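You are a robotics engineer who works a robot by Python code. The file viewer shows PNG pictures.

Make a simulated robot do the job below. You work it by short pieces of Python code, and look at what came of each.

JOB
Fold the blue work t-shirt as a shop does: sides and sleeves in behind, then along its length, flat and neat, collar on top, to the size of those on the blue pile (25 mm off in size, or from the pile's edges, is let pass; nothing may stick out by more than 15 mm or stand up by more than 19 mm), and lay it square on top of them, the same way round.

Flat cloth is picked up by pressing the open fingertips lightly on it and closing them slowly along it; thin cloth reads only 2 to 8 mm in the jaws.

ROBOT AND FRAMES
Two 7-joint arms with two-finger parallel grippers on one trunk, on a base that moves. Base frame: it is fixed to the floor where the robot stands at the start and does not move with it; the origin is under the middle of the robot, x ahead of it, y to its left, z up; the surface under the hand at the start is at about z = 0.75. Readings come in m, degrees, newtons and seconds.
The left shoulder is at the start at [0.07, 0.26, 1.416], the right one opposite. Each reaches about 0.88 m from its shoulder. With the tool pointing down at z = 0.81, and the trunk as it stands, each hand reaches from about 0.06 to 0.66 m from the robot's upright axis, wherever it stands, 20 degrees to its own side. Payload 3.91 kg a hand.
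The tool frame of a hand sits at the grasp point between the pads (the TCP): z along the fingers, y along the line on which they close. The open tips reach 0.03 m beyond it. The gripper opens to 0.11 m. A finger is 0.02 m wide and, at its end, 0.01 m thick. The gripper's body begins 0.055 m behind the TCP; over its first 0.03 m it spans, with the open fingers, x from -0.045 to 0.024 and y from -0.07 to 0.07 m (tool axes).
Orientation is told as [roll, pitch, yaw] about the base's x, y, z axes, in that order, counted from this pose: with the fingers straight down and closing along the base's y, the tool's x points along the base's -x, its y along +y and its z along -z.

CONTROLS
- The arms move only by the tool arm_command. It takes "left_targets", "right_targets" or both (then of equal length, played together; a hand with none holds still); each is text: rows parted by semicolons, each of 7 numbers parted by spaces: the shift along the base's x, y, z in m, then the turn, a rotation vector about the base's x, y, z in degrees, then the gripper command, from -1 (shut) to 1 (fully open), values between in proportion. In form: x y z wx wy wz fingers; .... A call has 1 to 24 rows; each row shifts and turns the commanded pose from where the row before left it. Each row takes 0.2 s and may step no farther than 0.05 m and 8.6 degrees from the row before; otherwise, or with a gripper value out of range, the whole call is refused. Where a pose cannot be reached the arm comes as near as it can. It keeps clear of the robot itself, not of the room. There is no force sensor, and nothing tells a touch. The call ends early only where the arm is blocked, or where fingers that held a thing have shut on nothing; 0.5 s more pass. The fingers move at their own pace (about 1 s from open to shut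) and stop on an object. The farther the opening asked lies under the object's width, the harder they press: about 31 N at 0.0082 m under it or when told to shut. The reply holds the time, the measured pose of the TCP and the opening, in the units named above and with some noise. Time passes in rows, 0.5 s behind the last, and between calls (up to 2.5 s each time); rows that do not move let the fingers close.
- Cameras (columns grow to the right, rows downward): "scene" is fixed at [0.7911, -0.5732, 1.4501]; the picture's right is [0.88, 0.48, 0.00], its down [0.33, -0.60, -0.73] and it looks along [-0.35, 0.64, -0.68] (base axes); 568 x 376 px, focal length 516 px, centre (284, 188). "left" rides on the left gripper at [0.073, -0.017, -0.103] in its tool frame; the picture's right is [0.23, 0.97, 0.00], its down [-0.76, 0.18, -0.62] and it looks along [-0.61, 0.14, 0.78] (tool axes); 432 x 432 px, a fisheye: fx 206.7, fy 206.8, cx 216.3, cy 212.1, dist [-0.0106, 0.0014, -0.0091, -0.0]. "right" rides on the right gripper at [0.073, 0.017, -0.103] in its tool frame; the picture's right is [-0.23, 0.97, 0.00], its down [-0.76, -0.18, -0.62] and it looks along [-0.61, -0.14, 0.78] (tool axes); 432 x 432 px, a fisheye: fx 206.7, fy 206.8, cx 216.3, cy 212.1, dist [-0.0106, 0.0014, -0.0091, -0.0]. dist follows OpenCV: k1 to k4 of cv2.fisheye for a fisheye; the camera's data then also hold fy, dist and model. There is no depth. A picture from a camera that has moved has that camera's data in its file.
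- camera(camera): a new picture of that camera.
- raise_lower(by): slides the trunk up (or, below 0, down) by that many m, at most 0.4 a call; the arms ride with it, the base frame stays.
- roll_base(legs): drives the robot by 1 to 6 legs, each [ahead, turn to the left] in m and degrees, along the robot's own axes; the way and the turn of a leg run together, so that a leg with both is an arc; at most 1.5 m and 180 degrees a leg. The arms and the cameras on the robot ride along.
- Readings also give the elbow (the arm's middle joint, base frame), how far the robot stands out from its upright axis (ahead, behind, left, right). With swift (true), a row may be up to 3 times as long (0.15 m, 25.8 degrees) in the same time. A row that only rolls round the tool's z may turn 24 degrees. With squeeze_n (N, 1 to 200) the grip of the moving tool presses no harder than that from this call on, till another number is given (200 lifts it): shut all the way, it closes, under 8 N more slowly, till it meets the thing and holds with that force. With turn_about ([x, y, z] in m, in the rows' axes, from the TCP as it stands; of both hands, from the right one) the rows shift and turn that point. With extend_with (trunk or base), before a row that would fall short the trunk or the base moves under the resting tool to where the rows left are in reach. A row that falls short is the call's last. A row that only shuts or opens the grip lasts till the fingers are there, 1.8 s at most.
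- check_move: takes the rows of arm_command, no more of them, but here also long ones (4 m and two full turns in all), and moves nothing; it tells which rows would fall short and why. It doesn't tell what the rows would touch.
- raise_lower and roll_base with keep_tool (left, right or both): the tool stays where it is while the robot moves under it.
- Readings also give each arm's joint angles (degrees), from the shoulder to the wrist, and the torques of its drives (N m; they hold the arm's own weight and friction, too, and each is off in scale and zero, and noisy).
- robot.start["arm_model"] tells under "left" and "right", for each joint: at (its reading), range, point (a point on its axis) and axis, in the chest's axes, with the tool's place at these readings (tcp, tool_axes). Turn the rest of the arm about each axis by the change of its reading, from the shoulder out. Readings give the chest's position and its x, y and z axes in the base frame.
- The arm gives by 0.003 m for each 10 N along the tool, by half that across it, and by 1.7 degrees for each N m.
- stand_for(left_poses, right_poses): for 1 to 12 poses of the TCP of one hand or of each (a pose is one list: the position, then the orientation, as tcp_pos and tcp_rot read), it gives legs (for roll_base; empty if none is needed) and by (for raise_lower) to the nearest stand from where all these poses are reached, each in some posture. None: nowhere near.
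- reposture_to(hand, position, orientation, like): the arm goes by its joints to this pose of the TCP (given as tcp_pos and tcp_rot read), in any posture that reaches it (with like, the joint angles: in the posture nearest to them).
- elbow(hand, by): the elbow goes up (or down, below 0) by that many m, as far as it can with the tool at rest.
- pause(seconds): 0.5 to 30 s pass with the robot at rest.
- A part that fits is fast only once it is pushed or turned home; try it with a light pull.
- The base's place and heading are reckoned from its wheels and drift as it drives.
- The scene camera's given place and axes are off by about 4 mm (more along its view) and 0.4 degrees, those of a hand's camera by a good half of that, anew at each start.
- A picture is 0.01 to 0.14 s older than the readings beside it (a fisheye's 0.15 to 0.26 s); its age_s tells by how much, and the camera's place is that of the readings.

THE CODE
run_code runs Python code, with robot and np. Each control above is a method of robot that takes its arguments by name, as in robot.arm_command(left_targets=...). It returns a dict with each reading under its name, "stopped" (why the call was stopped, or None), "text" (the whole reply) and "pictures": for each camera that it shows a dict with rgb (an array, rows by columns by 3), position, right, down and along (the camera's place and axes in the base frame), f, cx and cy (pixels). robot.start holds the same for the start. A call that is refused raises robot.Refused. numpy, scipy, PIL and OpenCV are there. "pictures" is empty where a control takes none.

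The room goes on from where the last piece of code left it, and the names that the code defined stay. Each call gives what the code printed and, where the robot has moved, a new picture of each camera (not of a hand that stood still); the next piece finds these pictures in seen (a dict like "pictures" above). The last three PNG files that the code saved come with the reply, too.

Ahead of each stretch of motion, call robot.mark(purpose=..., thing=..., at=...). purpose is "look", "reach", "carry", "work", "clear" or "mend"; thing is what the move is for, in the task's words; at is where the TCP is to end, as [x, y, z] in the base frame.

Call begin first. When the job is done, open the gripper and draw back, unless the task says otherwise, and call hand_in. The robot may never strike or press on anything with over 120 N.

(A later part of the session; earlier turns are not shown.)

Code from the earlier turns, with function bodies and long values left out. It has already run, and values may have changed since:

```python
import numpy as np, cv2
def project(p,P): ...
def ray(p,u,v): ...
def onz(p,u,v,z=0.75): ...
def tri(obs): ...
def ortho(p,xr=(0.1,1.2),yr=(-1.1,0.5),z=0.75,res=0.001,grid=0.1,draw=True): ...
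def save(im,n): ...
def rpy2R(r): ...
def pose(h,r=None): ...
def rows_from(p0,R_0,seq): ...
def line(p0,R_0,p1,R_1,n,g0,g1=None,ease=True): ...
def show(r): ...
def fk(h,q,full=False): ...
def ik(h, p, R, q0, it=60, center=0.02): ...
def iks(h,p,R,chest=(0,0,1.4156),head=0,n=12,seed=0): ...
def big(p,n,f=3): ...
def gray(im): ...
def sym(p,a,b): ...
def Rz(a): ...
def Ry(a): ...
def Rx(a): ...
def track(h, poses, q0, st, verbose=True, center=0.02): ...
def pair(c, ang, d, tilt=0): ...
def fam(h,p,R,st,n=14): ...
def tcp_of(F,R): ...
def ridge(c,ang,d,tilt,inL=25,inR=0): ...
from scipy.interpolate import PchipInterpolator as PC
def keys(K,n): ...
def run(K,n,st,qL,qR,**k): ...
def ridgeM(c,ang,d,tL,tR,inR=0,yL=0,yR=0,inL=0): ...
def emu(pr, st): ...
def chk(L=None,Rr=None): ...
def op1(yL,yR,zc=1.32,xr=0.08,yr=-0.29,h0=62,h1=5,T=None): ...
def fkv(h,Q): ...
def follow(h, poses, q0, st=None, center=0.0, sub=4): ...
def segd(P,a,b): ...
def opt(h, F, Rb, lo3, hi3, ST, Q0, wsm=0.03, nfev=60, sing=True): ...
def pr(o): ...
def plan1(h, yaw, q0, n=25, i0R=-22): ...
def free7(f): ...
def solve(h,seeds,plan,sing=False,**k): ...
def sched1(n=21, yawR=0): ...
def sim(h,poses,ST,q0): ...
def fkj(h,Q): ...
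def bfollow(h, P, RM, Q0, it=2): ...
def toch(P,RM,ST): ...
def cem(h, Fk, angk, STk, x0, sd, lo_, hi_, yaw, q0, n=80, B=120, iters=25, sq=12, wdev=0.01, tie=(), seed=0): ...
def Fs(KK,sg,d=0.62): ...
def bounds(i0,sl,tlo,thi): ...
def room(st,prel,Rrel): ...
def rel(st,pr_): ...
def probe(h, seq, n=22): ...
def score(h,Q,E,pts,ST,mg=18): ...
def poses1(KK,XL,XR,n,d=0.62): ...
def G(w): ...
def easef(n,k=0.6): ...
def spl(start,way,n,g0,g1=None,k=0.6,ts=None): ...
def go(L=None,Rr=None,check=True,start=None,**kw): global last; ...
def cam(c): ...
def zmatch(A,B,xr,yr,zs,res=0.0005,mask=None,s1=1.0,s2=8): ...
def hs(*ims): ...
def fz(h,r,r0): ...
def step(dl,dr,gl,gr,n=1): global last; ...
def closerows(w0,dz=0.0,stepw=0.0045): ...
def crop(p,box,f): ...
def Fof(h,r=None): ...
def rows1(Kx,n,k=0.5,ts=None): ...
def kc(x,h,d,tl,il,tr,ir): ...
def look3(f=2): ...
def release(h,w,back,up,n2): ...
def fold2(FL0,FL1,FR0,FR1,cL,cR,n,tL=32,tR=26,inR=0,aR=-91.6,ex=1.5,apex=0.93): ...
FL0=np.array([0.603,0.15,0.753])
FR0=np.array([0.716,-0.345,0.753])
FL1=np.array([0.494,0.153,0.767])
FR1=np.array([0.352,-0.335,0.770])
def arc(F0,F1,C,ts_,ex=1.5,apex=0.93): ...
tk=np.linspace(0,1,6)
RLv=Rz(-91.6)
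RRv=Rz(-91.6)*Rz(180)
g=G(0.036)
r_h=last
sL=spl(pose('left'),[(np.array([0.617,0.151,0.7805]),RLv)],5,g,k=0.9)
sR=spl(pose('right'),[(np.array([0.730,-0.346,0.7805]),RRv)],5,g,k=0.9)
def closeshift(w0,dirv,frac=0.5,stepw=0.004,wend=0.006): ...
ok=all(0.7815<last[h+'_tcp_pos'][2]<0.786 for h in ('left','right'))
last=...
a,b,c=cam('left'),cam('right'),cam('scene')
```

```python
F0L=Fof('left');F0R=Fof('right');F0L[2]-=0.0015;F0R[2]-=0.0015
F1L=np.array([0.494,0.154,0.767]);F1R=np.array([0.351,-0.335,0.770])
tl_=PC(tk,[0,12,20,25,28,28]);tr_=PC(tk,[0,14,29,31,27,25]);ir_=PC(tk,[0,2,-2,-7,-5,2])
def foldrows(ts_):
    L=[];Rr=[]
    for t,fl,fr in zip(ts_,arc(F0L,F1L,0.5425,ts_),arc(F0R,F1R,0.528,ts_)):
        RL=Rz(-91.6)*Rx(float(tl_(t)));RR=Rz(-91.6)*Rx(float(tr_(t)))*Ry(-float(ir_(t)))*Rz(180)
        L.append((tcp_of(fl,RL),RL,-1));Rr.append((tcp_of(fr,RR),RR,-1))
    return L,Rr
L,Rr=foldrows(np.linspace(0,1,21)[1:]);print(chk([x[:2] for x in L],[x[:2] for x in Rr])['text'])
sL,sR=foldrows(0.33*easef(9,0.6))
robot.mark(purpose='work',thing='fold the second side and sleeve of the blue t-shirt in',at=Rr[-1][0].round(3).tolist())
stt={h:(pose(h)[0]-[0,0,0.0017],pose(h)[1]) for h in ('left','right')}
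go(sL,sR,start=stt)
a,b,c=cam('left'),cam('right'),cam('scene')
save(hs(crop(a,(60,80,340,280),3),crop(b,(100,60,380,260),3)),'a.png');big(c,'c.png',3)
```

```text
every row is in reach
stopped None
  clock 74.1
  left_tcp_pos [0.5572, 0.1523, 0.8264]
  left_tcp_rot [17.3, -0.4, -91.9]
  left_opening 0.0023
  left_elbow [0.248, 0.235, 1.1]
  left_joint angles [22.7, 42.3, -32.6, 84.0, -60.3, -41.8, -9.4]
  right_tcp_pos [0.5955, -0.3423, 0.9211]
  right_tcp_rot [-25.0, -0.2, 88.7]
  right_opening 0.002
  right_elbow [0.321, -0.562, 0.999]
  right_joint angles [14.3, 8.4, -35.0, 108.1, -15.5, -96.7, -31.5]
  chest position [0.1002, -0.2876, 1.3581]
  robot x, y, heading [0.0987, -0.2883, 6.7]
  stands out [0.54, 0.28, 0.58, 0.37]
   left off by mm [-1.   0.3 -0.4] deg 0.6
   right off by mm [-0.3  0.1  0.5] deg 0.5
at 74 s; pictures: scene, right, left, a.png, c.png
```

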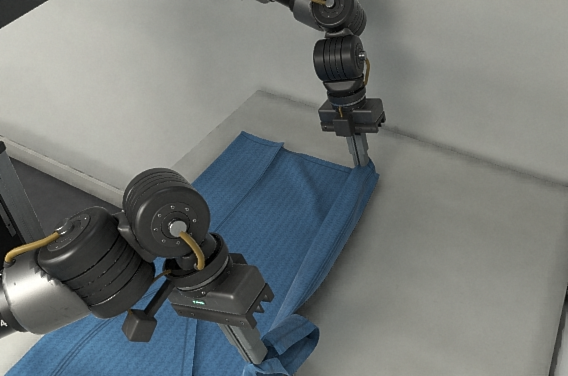

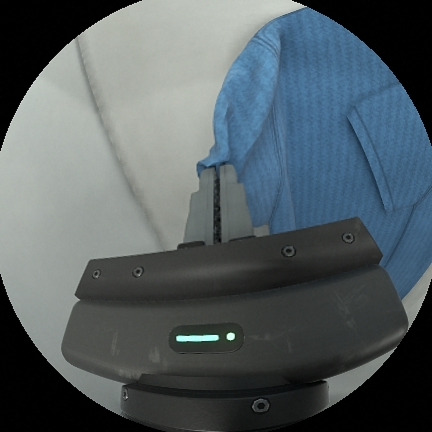

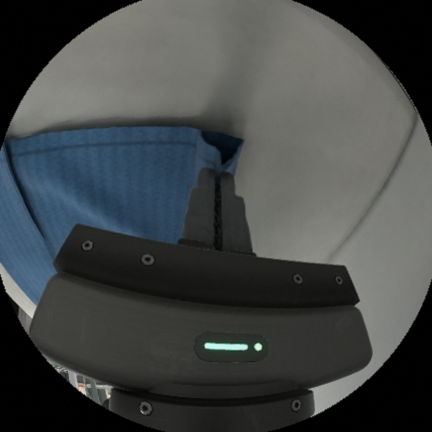

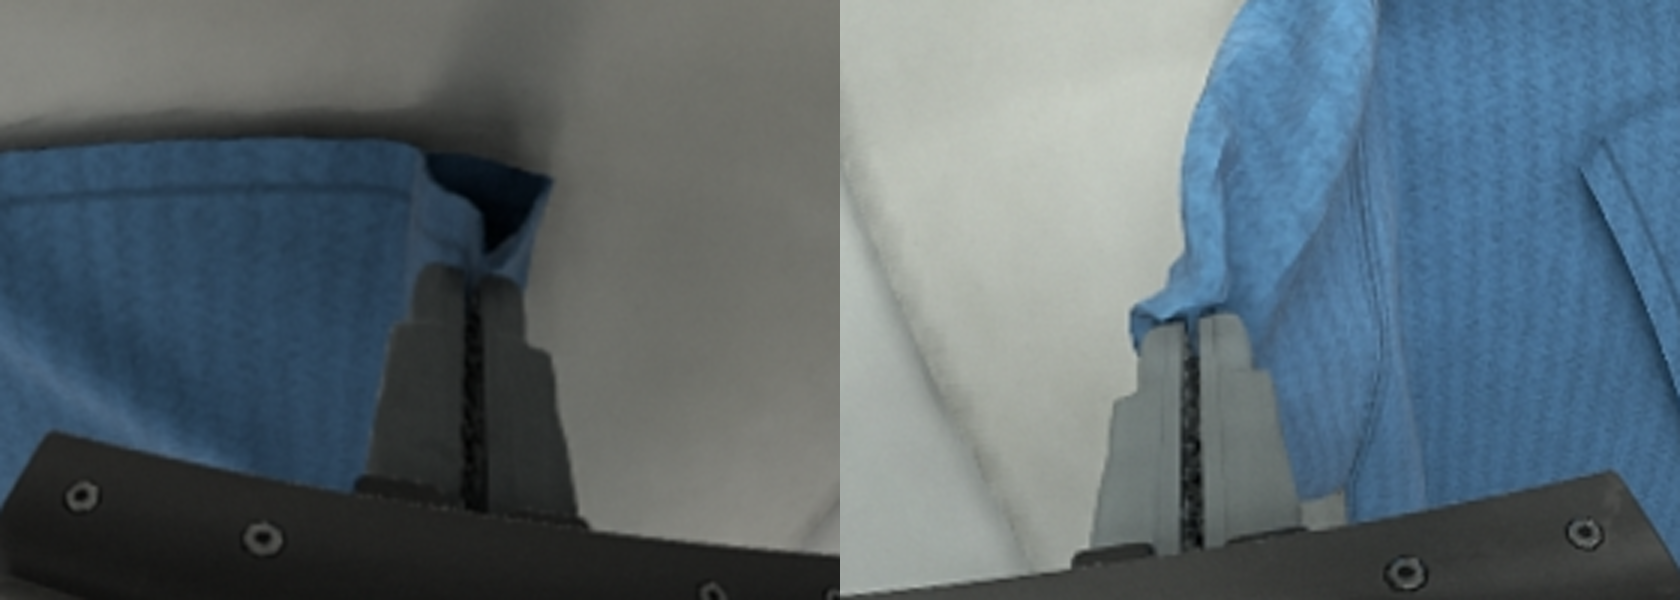

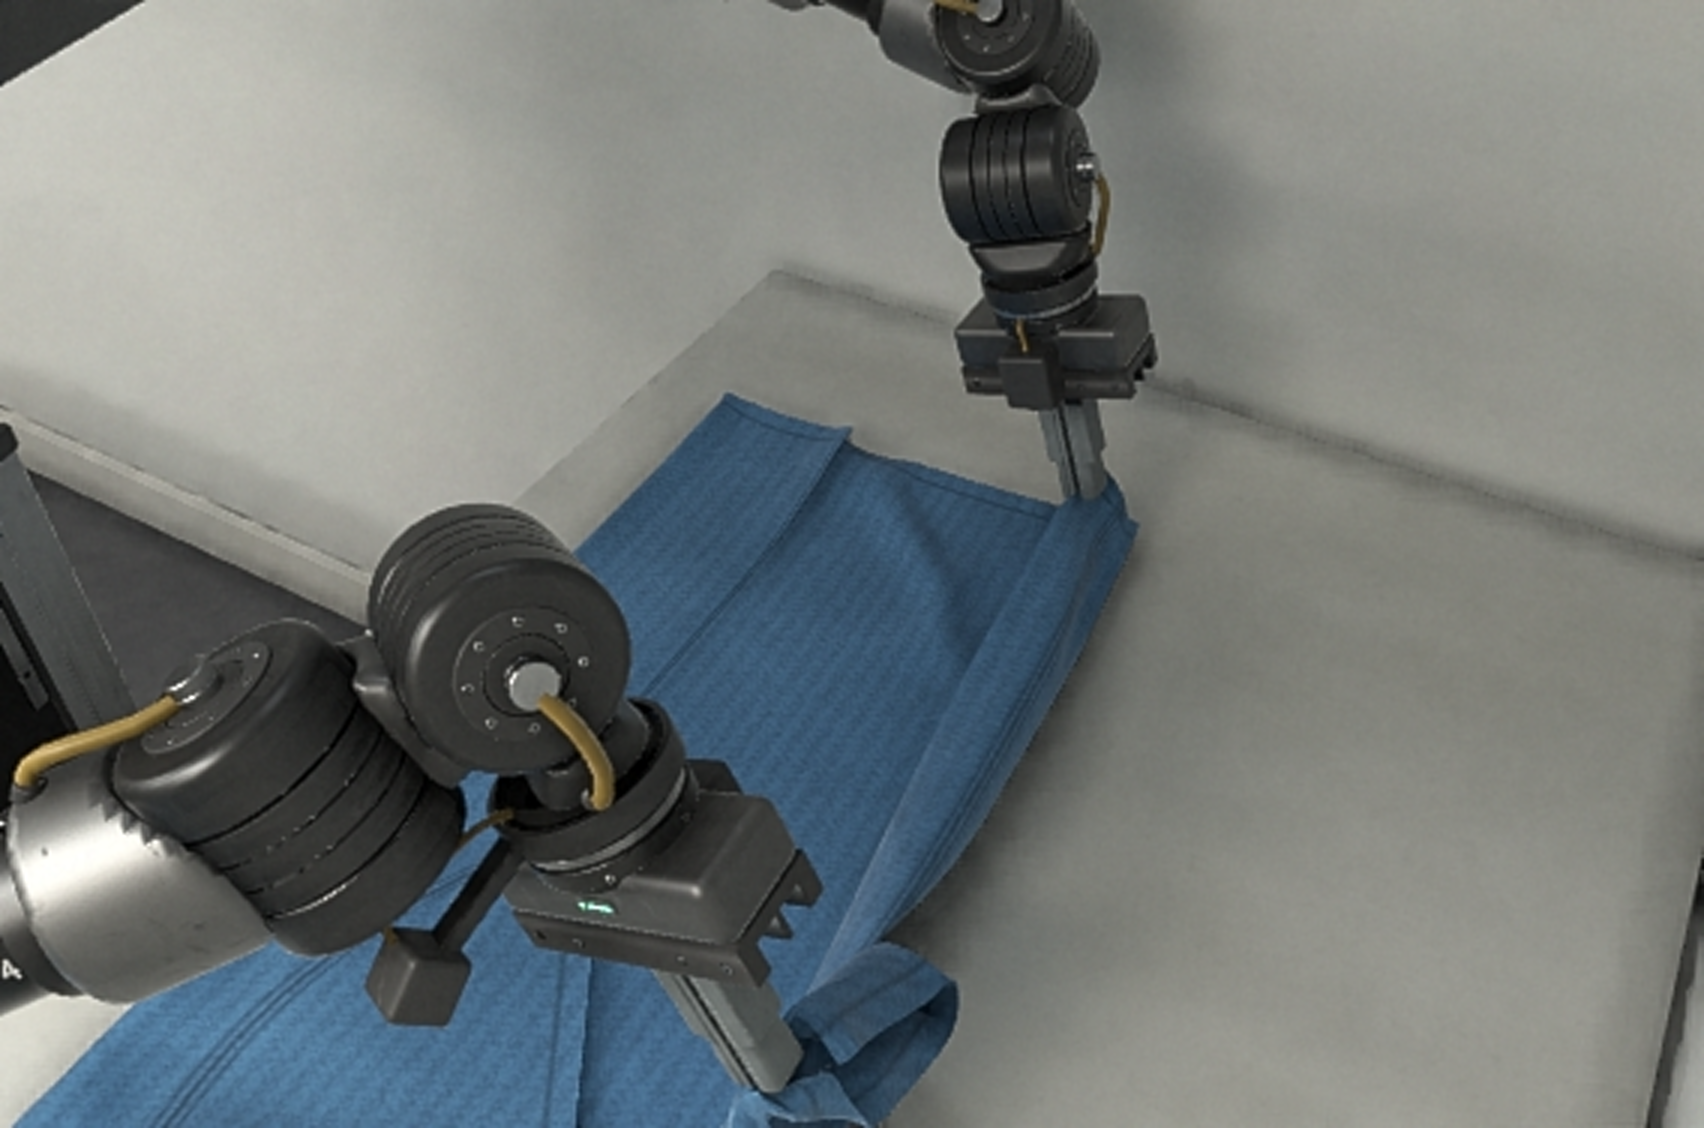

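```python
F1L=np.array([0.480,0.154,0.768]);F1R=np.array([0.351,-0.335,0.772])
sL,sR=foldrows(0.33+0.67*easef(16,0.6))
go(sL,sR)
a,b,c=cam('left'),cam('right'),cam('scene')
save(hs(crop(a,(60,80,340,280),3),crop(b,(20,40,380,260),3)),'a.png');big(c,'c.png',3)
save(ortho(c,xr=(0.2,0.7),yr=(-0.5,0.3),z=0.757,res=0.0006,grid=0.05),'o2.png')
```

```text
stopped None
  clock 78.1
  left_tcp_pos [0.4654, 0.1545, 0.7946]
  left_tcp_rot [28.3, 0.1, -91.7]
  left_opening 0.0023
  left_elbow [0.126, 0.261, 1.104]
  left_joint angles [-1.8, 50.5, -31.6, 98.9, -26.0, -38.2, -24.3]
  right_tcp_pos [0.3387, -0.3339, 0.7989]
  right_tcp_rot [-25.0, 1.7, 87.6]
  right_opening 0.002
  right_elbow [0.325, -0.612, 1.007]
  right_joint angles [18.3, 18.0, -88.4, 109.5, -41.6, -98.9, 47.7]
  chest position [0.1, -0.2874, 1.3579]
  robot x, y, heading [0.0987, -0.2883, 6.7]
  stands out [0.44, 0.28, 0.62, 0.4]
   left off by mm [-0.5  0.1  0.1] deg 0.3
   right off by mm [ 0.3 -0.3 -0.3] deg 0.1
at 78 s; pictures: scene, right, left, a.png, c.png, o2.png
```

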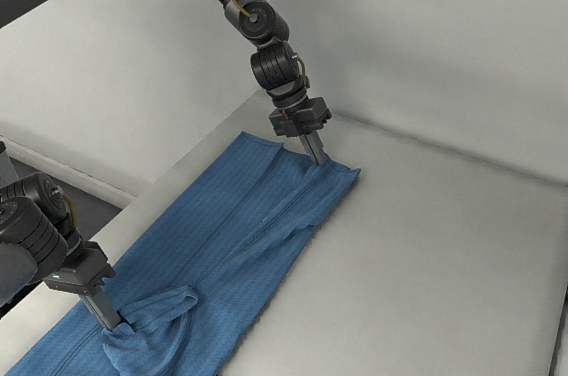

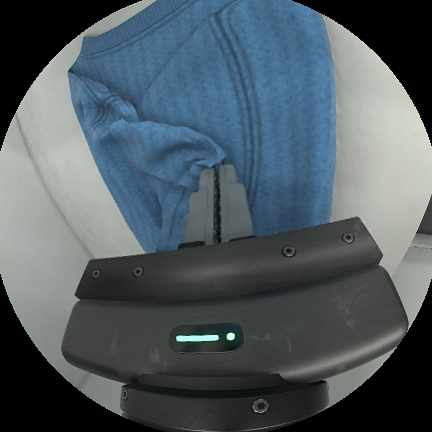

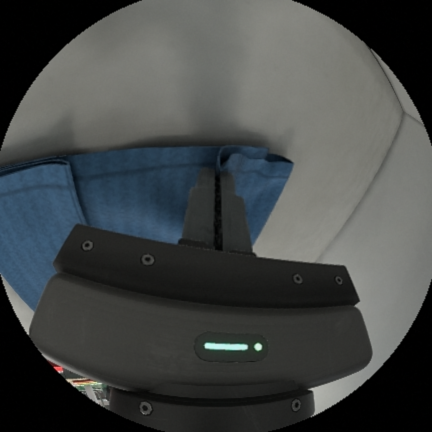

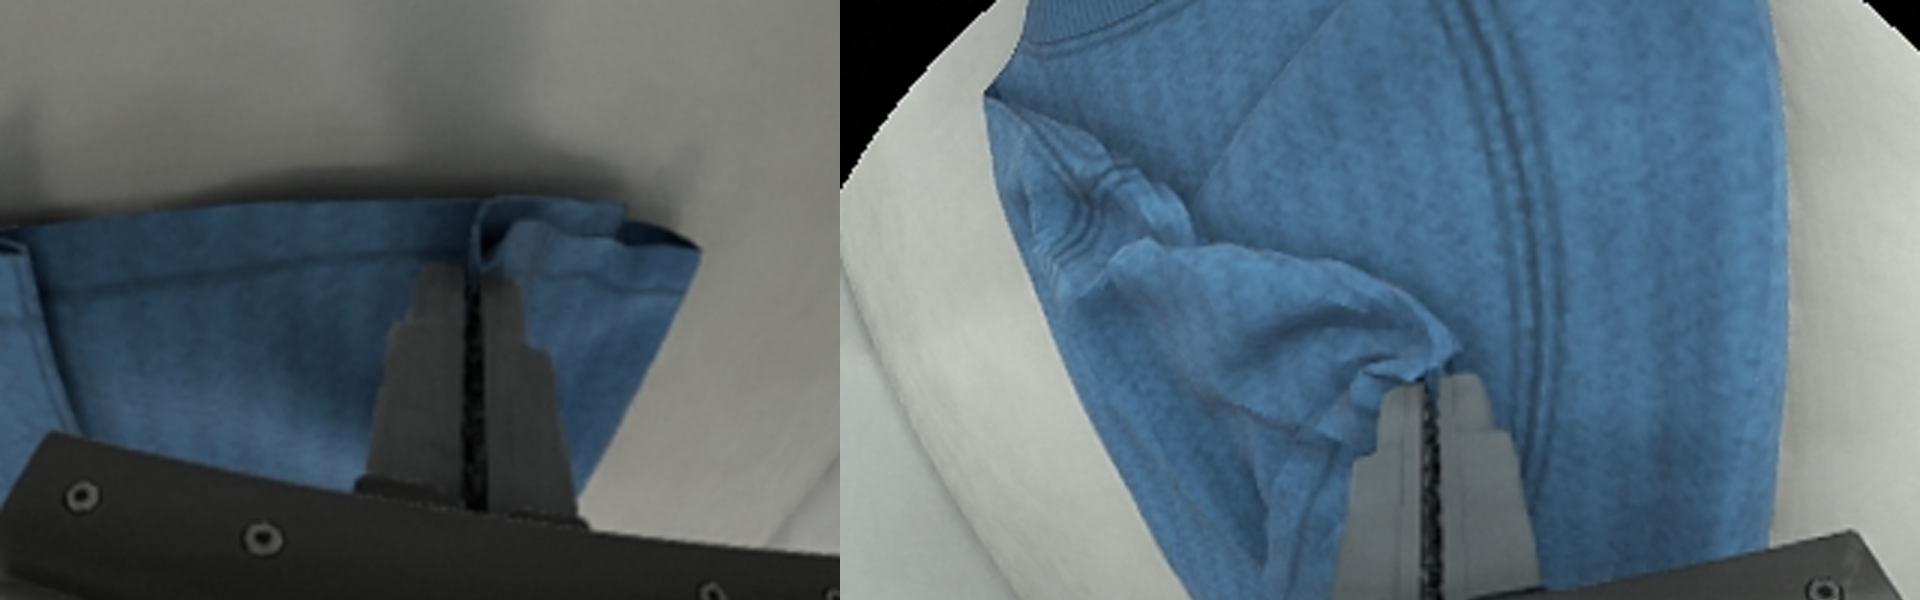

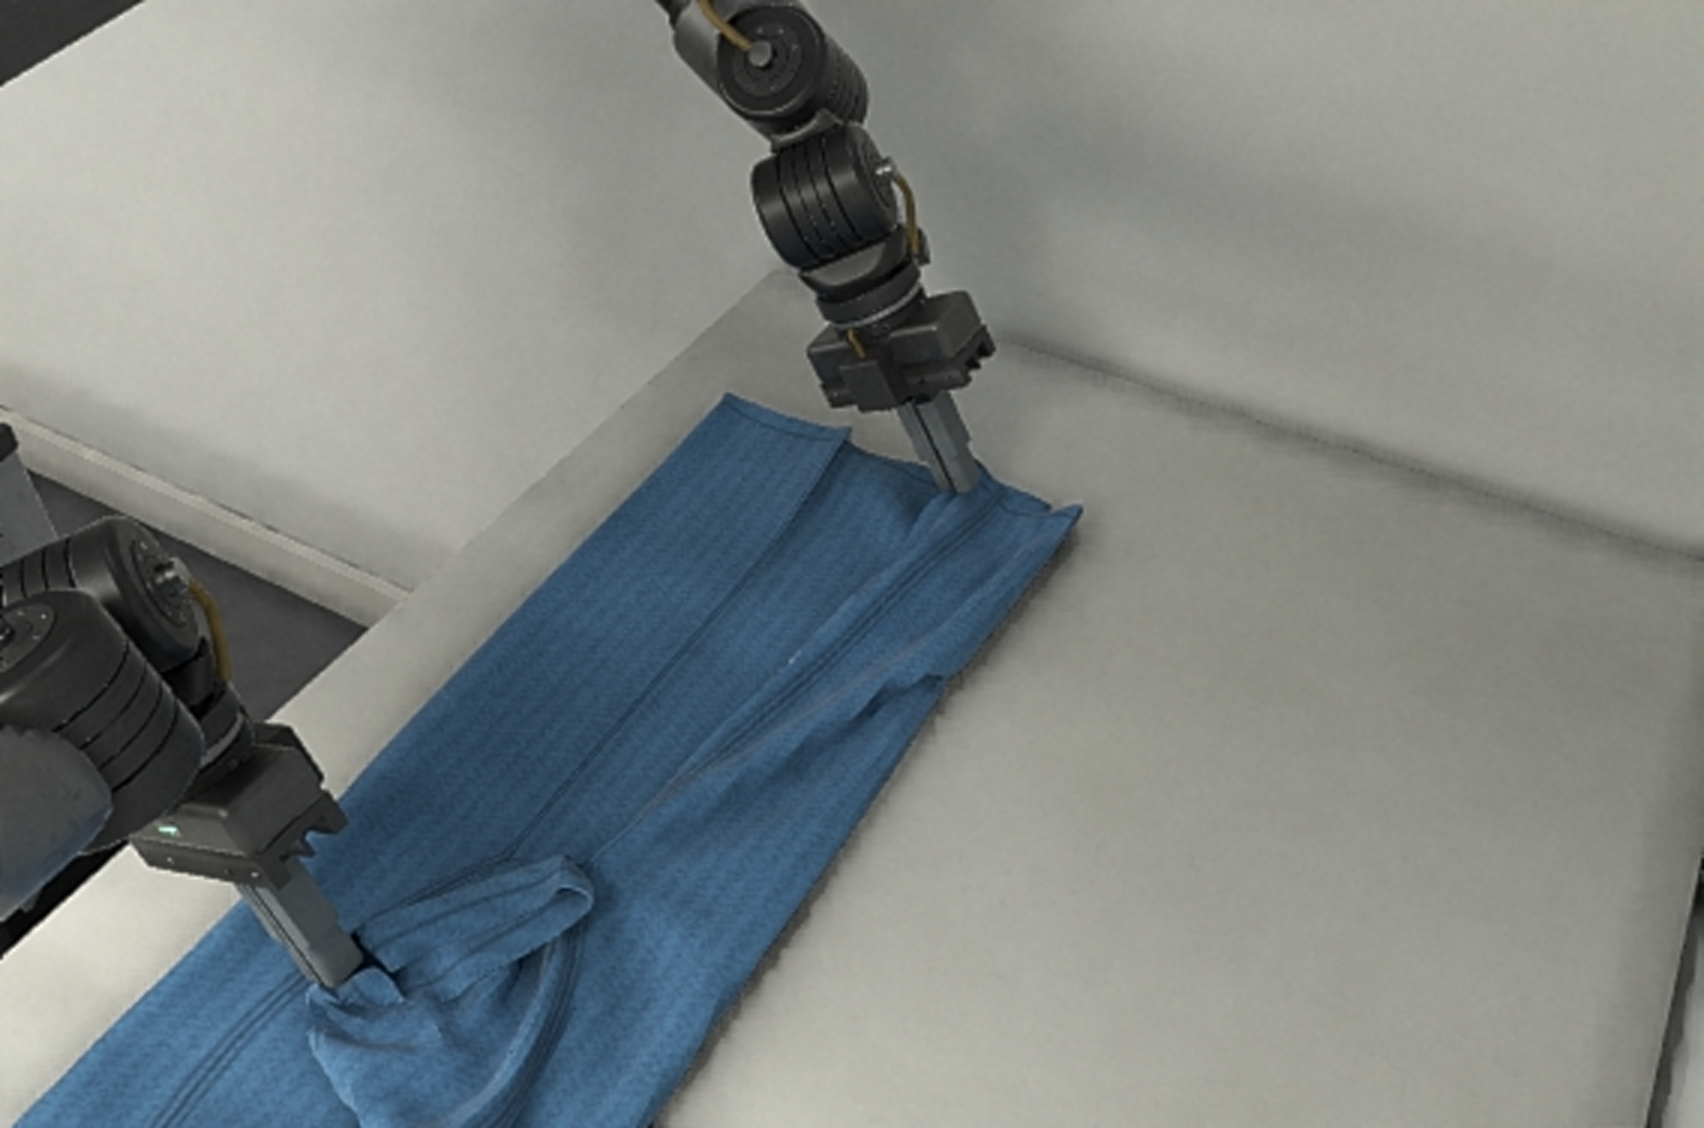

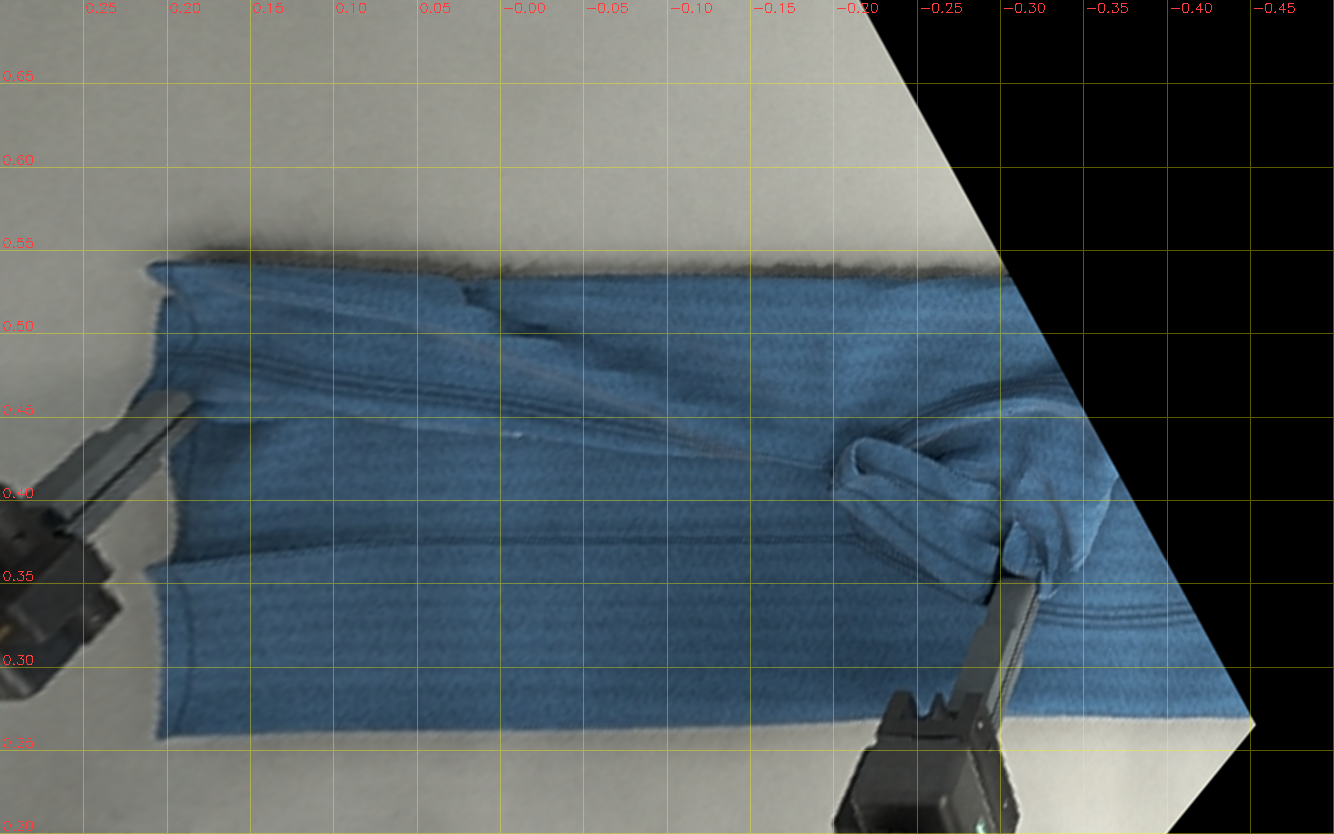

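```python
save(ortho(b,xr=(0.2,0.65),yr=(-0.56,-0.2),z=0.758,res=0.0004,grid=0.02),'a.png')
save(ortho(a,xr=(0.25,0.65),yr=(-0.05,0.22),z=0.757,res=0.0004,grid=0.02),'b.png')
save(hs(crop(b,(50,30,260,260),5),crop(c,(60,260,260,376),5)),'c.png')
```

```text
at 78 s; pictures: a.png, b.png
```

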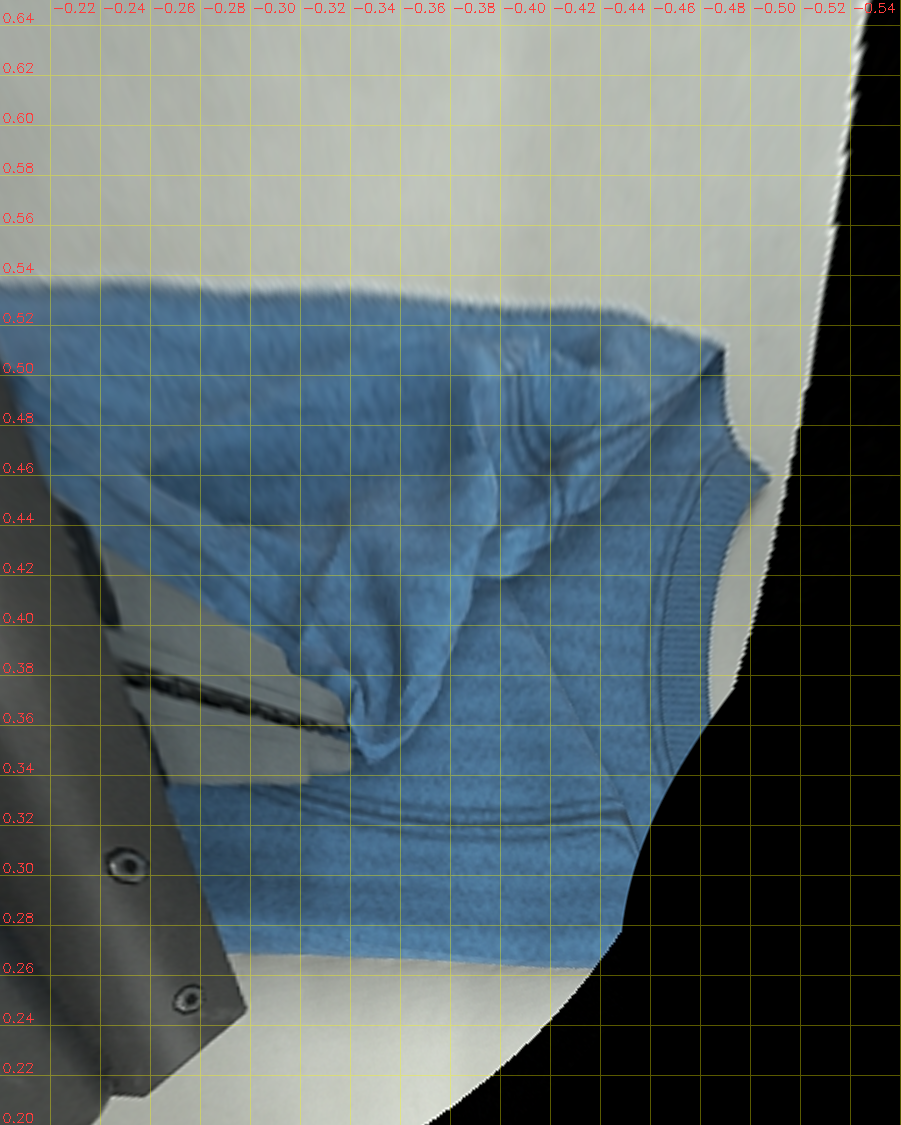

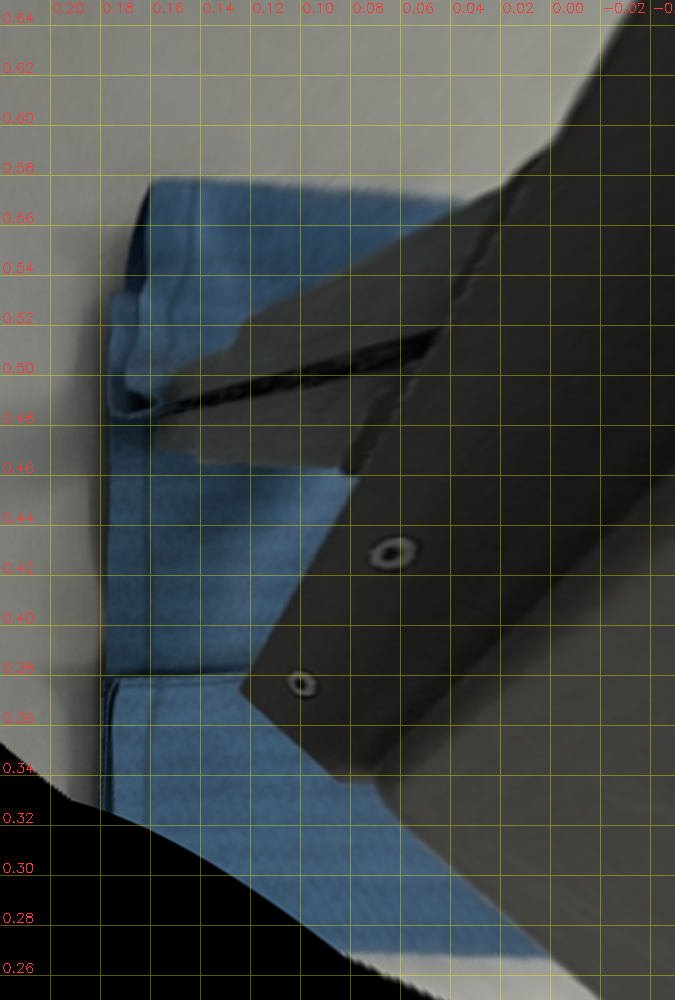

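```python
p,R=pose('left')
sL=spl((p,R),[(p+[-0.02,0.001,0.004],R),(p+[-0.042,0.002,-0.002],R)],6,-1)
sim('left',[sL[-1][:2]],[0.1,-0.2875,6.7,1.358],last['left_joint angles'])
robot.mark(purpose='work',thing='fold the second side of the blue t-shirt in',at=sL[-1][0].round(3).tolist())
go(sL,None)
a,b,c=cam('left'),cam('right'),cam('scene')
save(ortho(a,xr=(0.25,0.65),yr=(-0.05,0.22),z=0.757,res=0.0004,grid=0.02),'b.png');big(c,'c.png',3)
save(ortho(c,xr=(0.2,0.7),yr=(-0.5,0.3),z=0.757,res=0.0006,grid=0.05),'o2.png')
```

```text
l [0.42 0.16 0.79] 6 [ -9  53 -31 103 -20 -37 -26] err 0 margin 41 el [0.09 0.27 1.12] rel [ 0.06  0.55 -0.24]
stopped None
  clock 79.8
  left_tcp_pos [0.4244, 0.1563, 0.7932]
  left_tcp_rot [28.3, 0.1, -91.7]
  left_opening 0.0023
  left_elbow [0.096, 0.271, 1.119]
  left_joint angles [-8.8, 53.6, -31.3, 103.1, -19.9, -37.3, -25.6]
  right_tcp_pos [0.3386, -0.3341, 0.799]
  right_tcp_rot [-25.0, 1.7, 87.6]
  right_opening 0.002
  right_elbow [0.325, -0.612, 1.007]
  right_joint angles [18.2, 18.1, -88.3, 109.5, -41.6, -98.9, 47.6]
  chest position [0.1001, -0.2876, 1.3579]
  robot x, y, heading [0.0987, -0.2883, 6.7]
  stands out [0.4, 0.28, 0.64, 0.4]
   left off by mm [ 1.  -0.2  0.6] deg 0.0
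at 80 s; pictures: scene, left, b.png, c.png, o2.png
```

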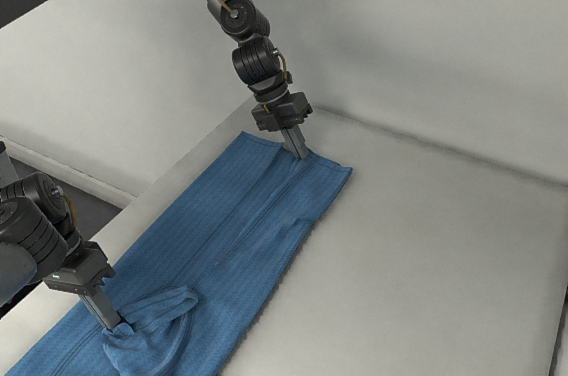

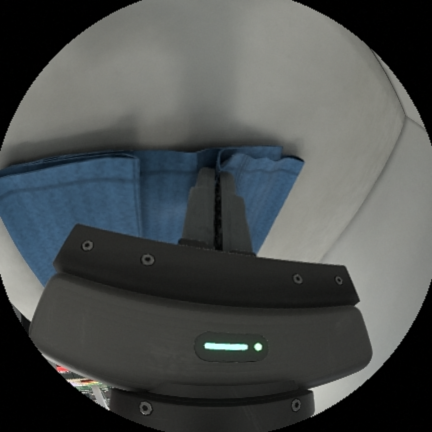

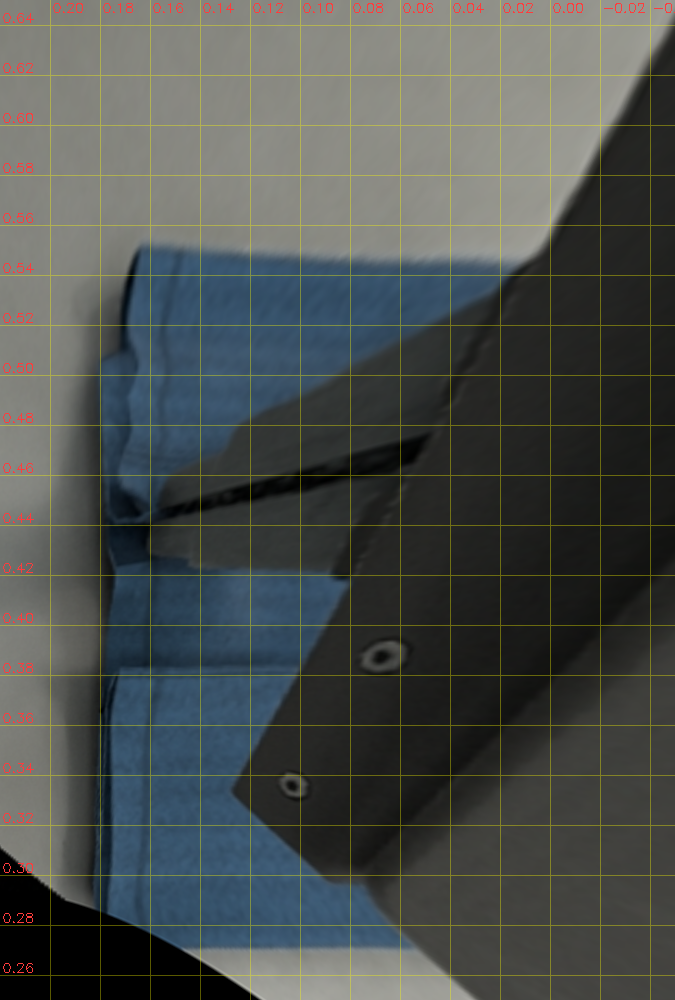

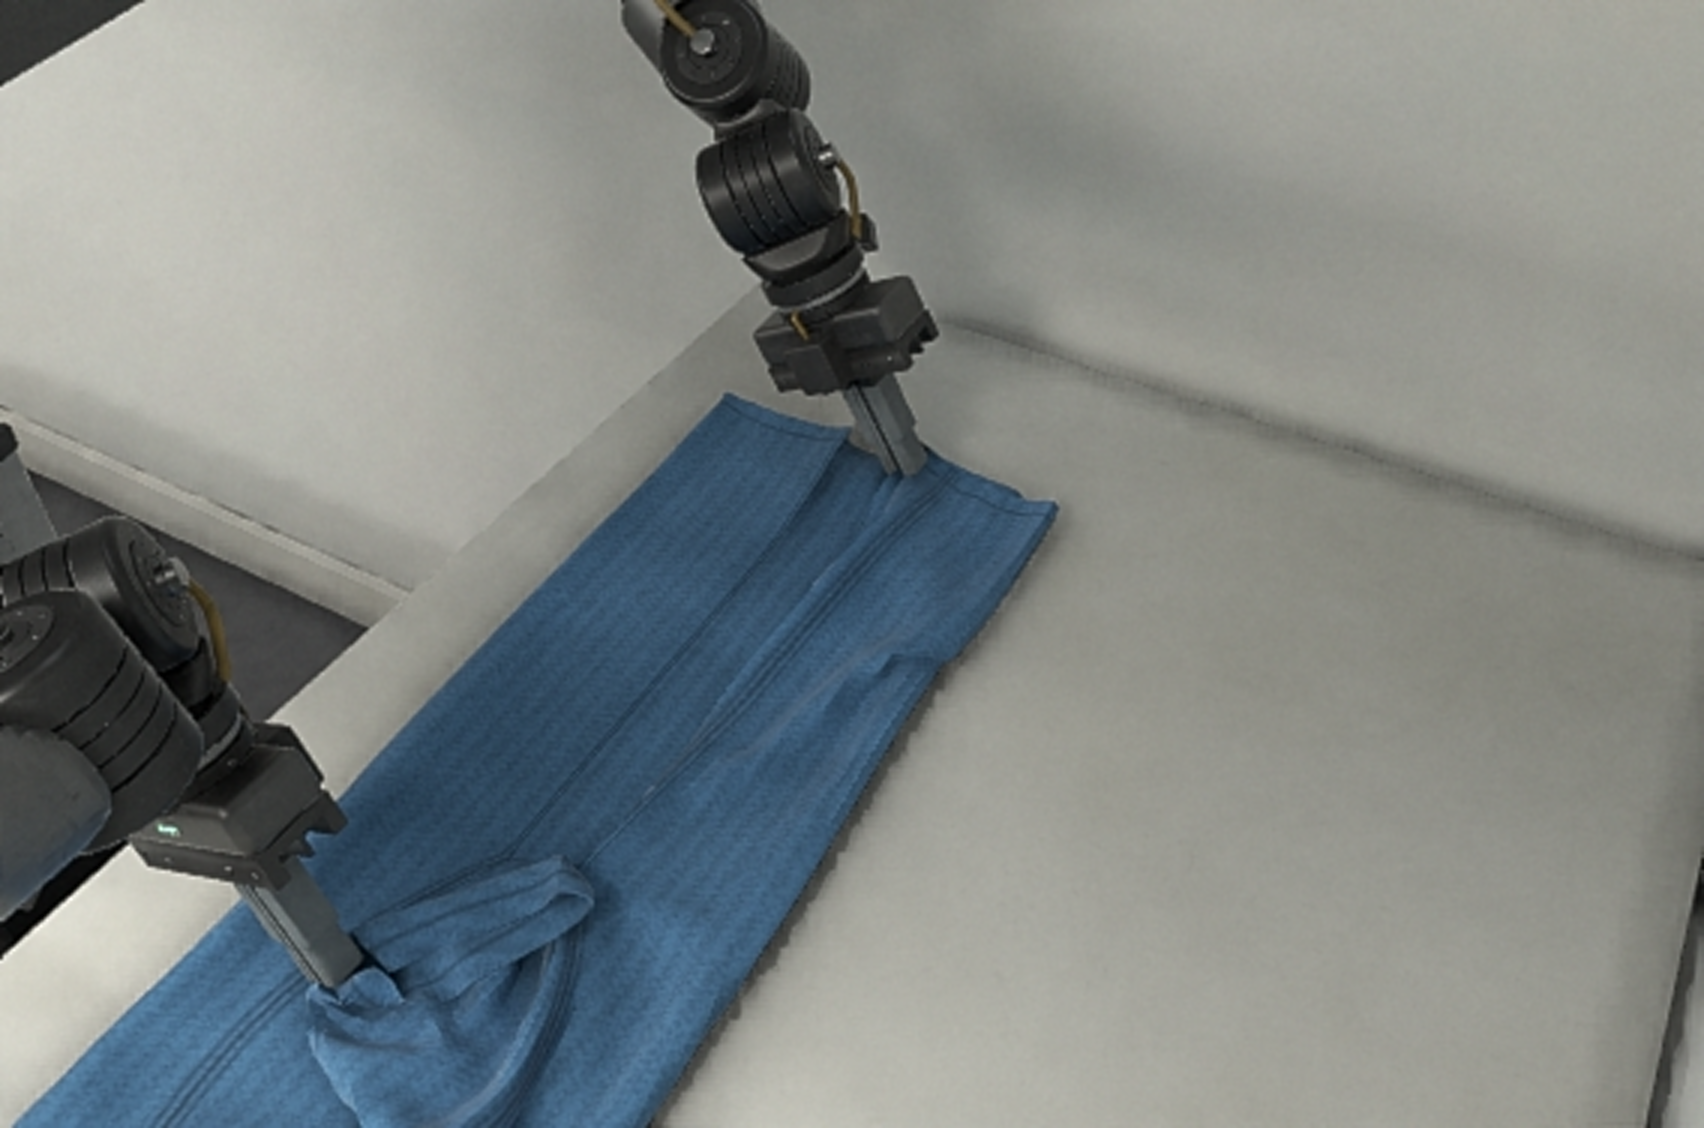

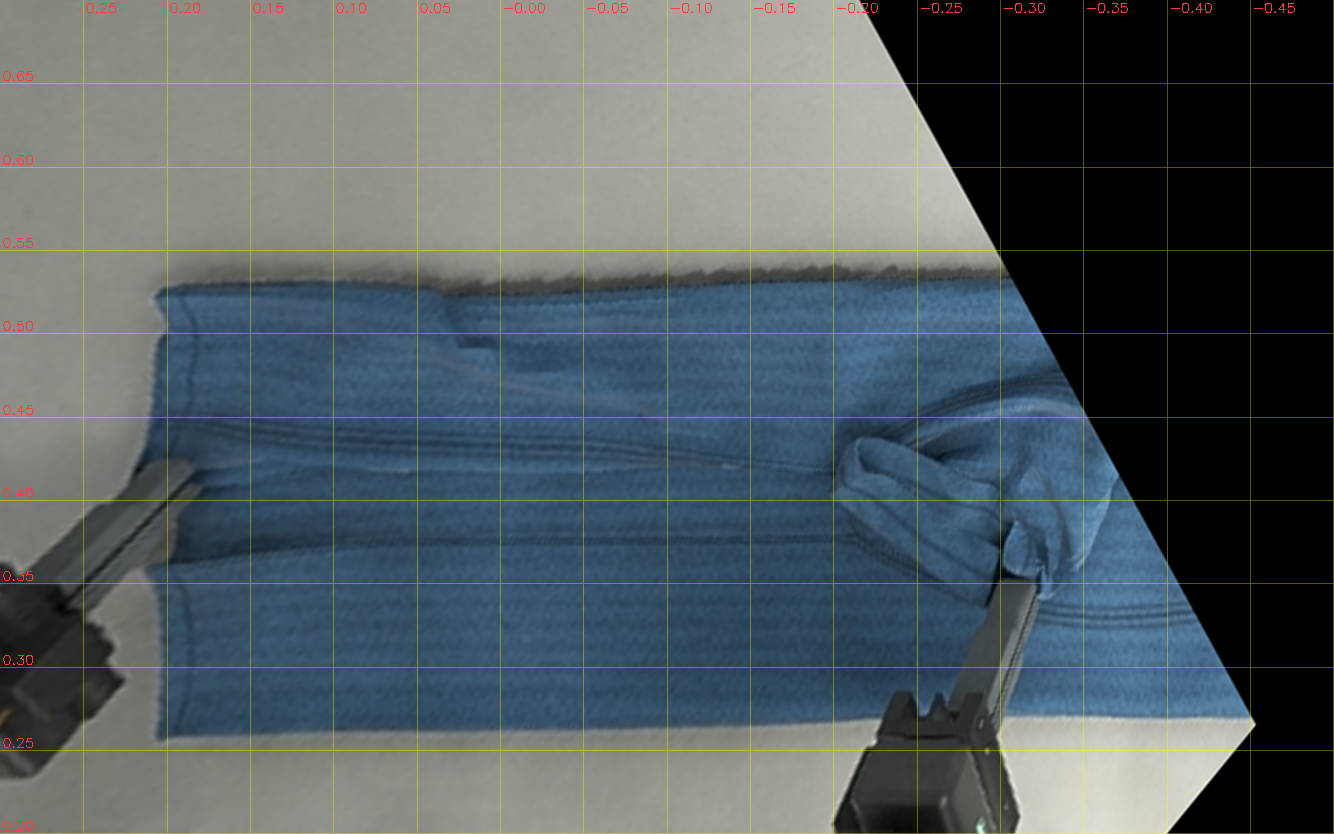

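```python
pl,Rl=pose('left');pr_,Rr_=pose('right');gw=G(0.016)
sL=[(pl+[-0.003,0,0.001],Rl,gw),(pl+[-0.006,0,0.002],Rl,gw),(pl+[-0.008,0,0.002],Rl,gw)]
sR=[(pr_+[-0.003,0,0.0],Rr_,gw),(pr_+[-0.006,0,0.0],Rr_,gw),(pr_+[-0.008,0,0.0],Rr_,gw)]
sL+=spl(sL[-1][:2],[(pl+[-0.035,0,0.004],Rl),(pl+[-0.04,-0.01,0.035],Rz(-91.6)*Rx(24)),(np.array([0.43,0.07,0.87]),Rz(-91.6)*Rx(12))],13,gw,G(0.04),ts=[0,1,1.8,3])
sR+=spl(sR[-1][:2],[(pr_+[-0.035,0,0.0],Rr_),(pr_+[-0.035,-0.005,0.028],Rz(-91.6)*Rx(22)*Ry(3)*Rz(180)),(np.array([0.39,-0.37,0.865]),Rz(-91.6)*Rx(12)*Ry(5)*Rz(180))],13,gw,G(0.04),ts=[0,1,1.8,3])
stC=[0.1,-0.2875,6.7,1.358]
sim('left',[x[:2] for x in sL[3::3]],stC,last['left_joint angles']);sim('right',[x[:2] for x in sR[3::3]],stC,last['right_joint angles'])
robot.mark(purpose='clear',thing='the second side fold of the blue t-shirt',at=sR[-1][0].round(3).tolist())
go(sL,sR)
a,b,c=cam('left'),cam('right'),cam('scene')
save(ortho(b,xr=(0.2,0.65),yr=(-0.56,-0.15),z=0.759,res=0.0004,grid=0.02),'a.png');big(c,'c.png',3)
save(hs(crop(a,(40,40,400,280),2.5),crop(b,(40,20,400,260),2.5)),'b.png')
```

```text
l [0.41 0.16 0.8 ] 6 [-11  55 -31 105 -18 -37 -26] err 0 margin 39 el [0.09 0.27 1.12] rel [ 0.05  0.56 -0.23]
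l [0.39 0.16 0.8 ] 6 [-14  56 -31 107 -15 -37 -27] err 0 margin 37 el [0.07 0.28 1.13] rel [ 0.04  0.56 -0.22]
l [0.38 0.15 0.82] 6 [-13  59 -30 113 -23 -42 -18] err 0 margin 31 el [0.08 0.29 1.15] rel [ 0.05  0.58 -0.21]
l [0.4  0.11 0.85] 6 [  1  56 -33 118 -55 -49   8] err 0 margin 26 el [0.14 0.28 1.13] rel [ 0.1   0.56 -0.23]
l [0.43 0.07 0.87] 6 [ 21  48 -44 117 -83 -49  35] err 0 margin 1 el [0.23 0.26 1.11] rel [ 0.19  0.53 -0.24]
r [ 0.33 -0.33  0.8 ] 6 [  18   18  -90  110  -42 -100   49] err 0 margin 15 el [ 0.32 -0.61  1.01] rel [ 0.18 -0.35 -0.35]
r [ 0.31 -0.33  0.8 ] 6 [  17   17  -93  110  -41 -102   52] err 0 margin 13 el [ 0.32 -0.61  1.  ] rel [ 0.18 -0.34 -0.35]
r [ 0.3  -0.34  0.82] 6 [  16   20  -90  117  -41 -100   48] err 0 margin 15 el [ 0.31 -0.63  1.01] rel [ 0.17 -0.36 -0.35]
r [ 0.34 -0.35  0.85] 6 [  4  25 -67 125 -31 -95  19] err 0 margin 19 el [ 0.25 -0.67  1.  ] rel [ 0.11 -0.39 -0.35]
r [ 0.39 -0.37  0.87] 6 [-11  15 -38 125 -13 -96 -29] err 0 margin 19 el [ 0.16 -0.62  0.99] rel [ 0.02 -0.34 -0.37]
stopped None
  clock 83.6
  left_tcp_pos [0.4304, 0.07, 0.87]
  left_tcp_rot [11.9, 0.3, -91.5]
  left_opening 0.0403
  left_elbow [0.232, 0.261, 1.122]
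  left_joint angles [23.2, 48.9, -47.7, 116.8, -81.6, -48.7, 36.4]
  right_tcp_pos [0.3894, -0.3706, 0.8654]
  right_tcp_rot [-11.9, -4.9, 89.3]
  right_opening 0.0389
  right_elbow [0.161, -0.624, 0.99]
  right_joint angles [-11.2, 15.3, -38.8, 125.6, -11.7, -95.9, -29.2]
  chest position [0.1001, -0.2875, 1.3579]
  robot x, y, heading [0.0988, -0.2883, 6.7]
  stands out [0.42, 0.28, 0.61, 0.42]
   left off by mm [0.4 0.  0. ] deg 0.3
   right off by mm [-0.6 -0.6  0.4] deg 0.2
at 84 s; pictures: scene, right, left, a.png, c.png, b.png
```

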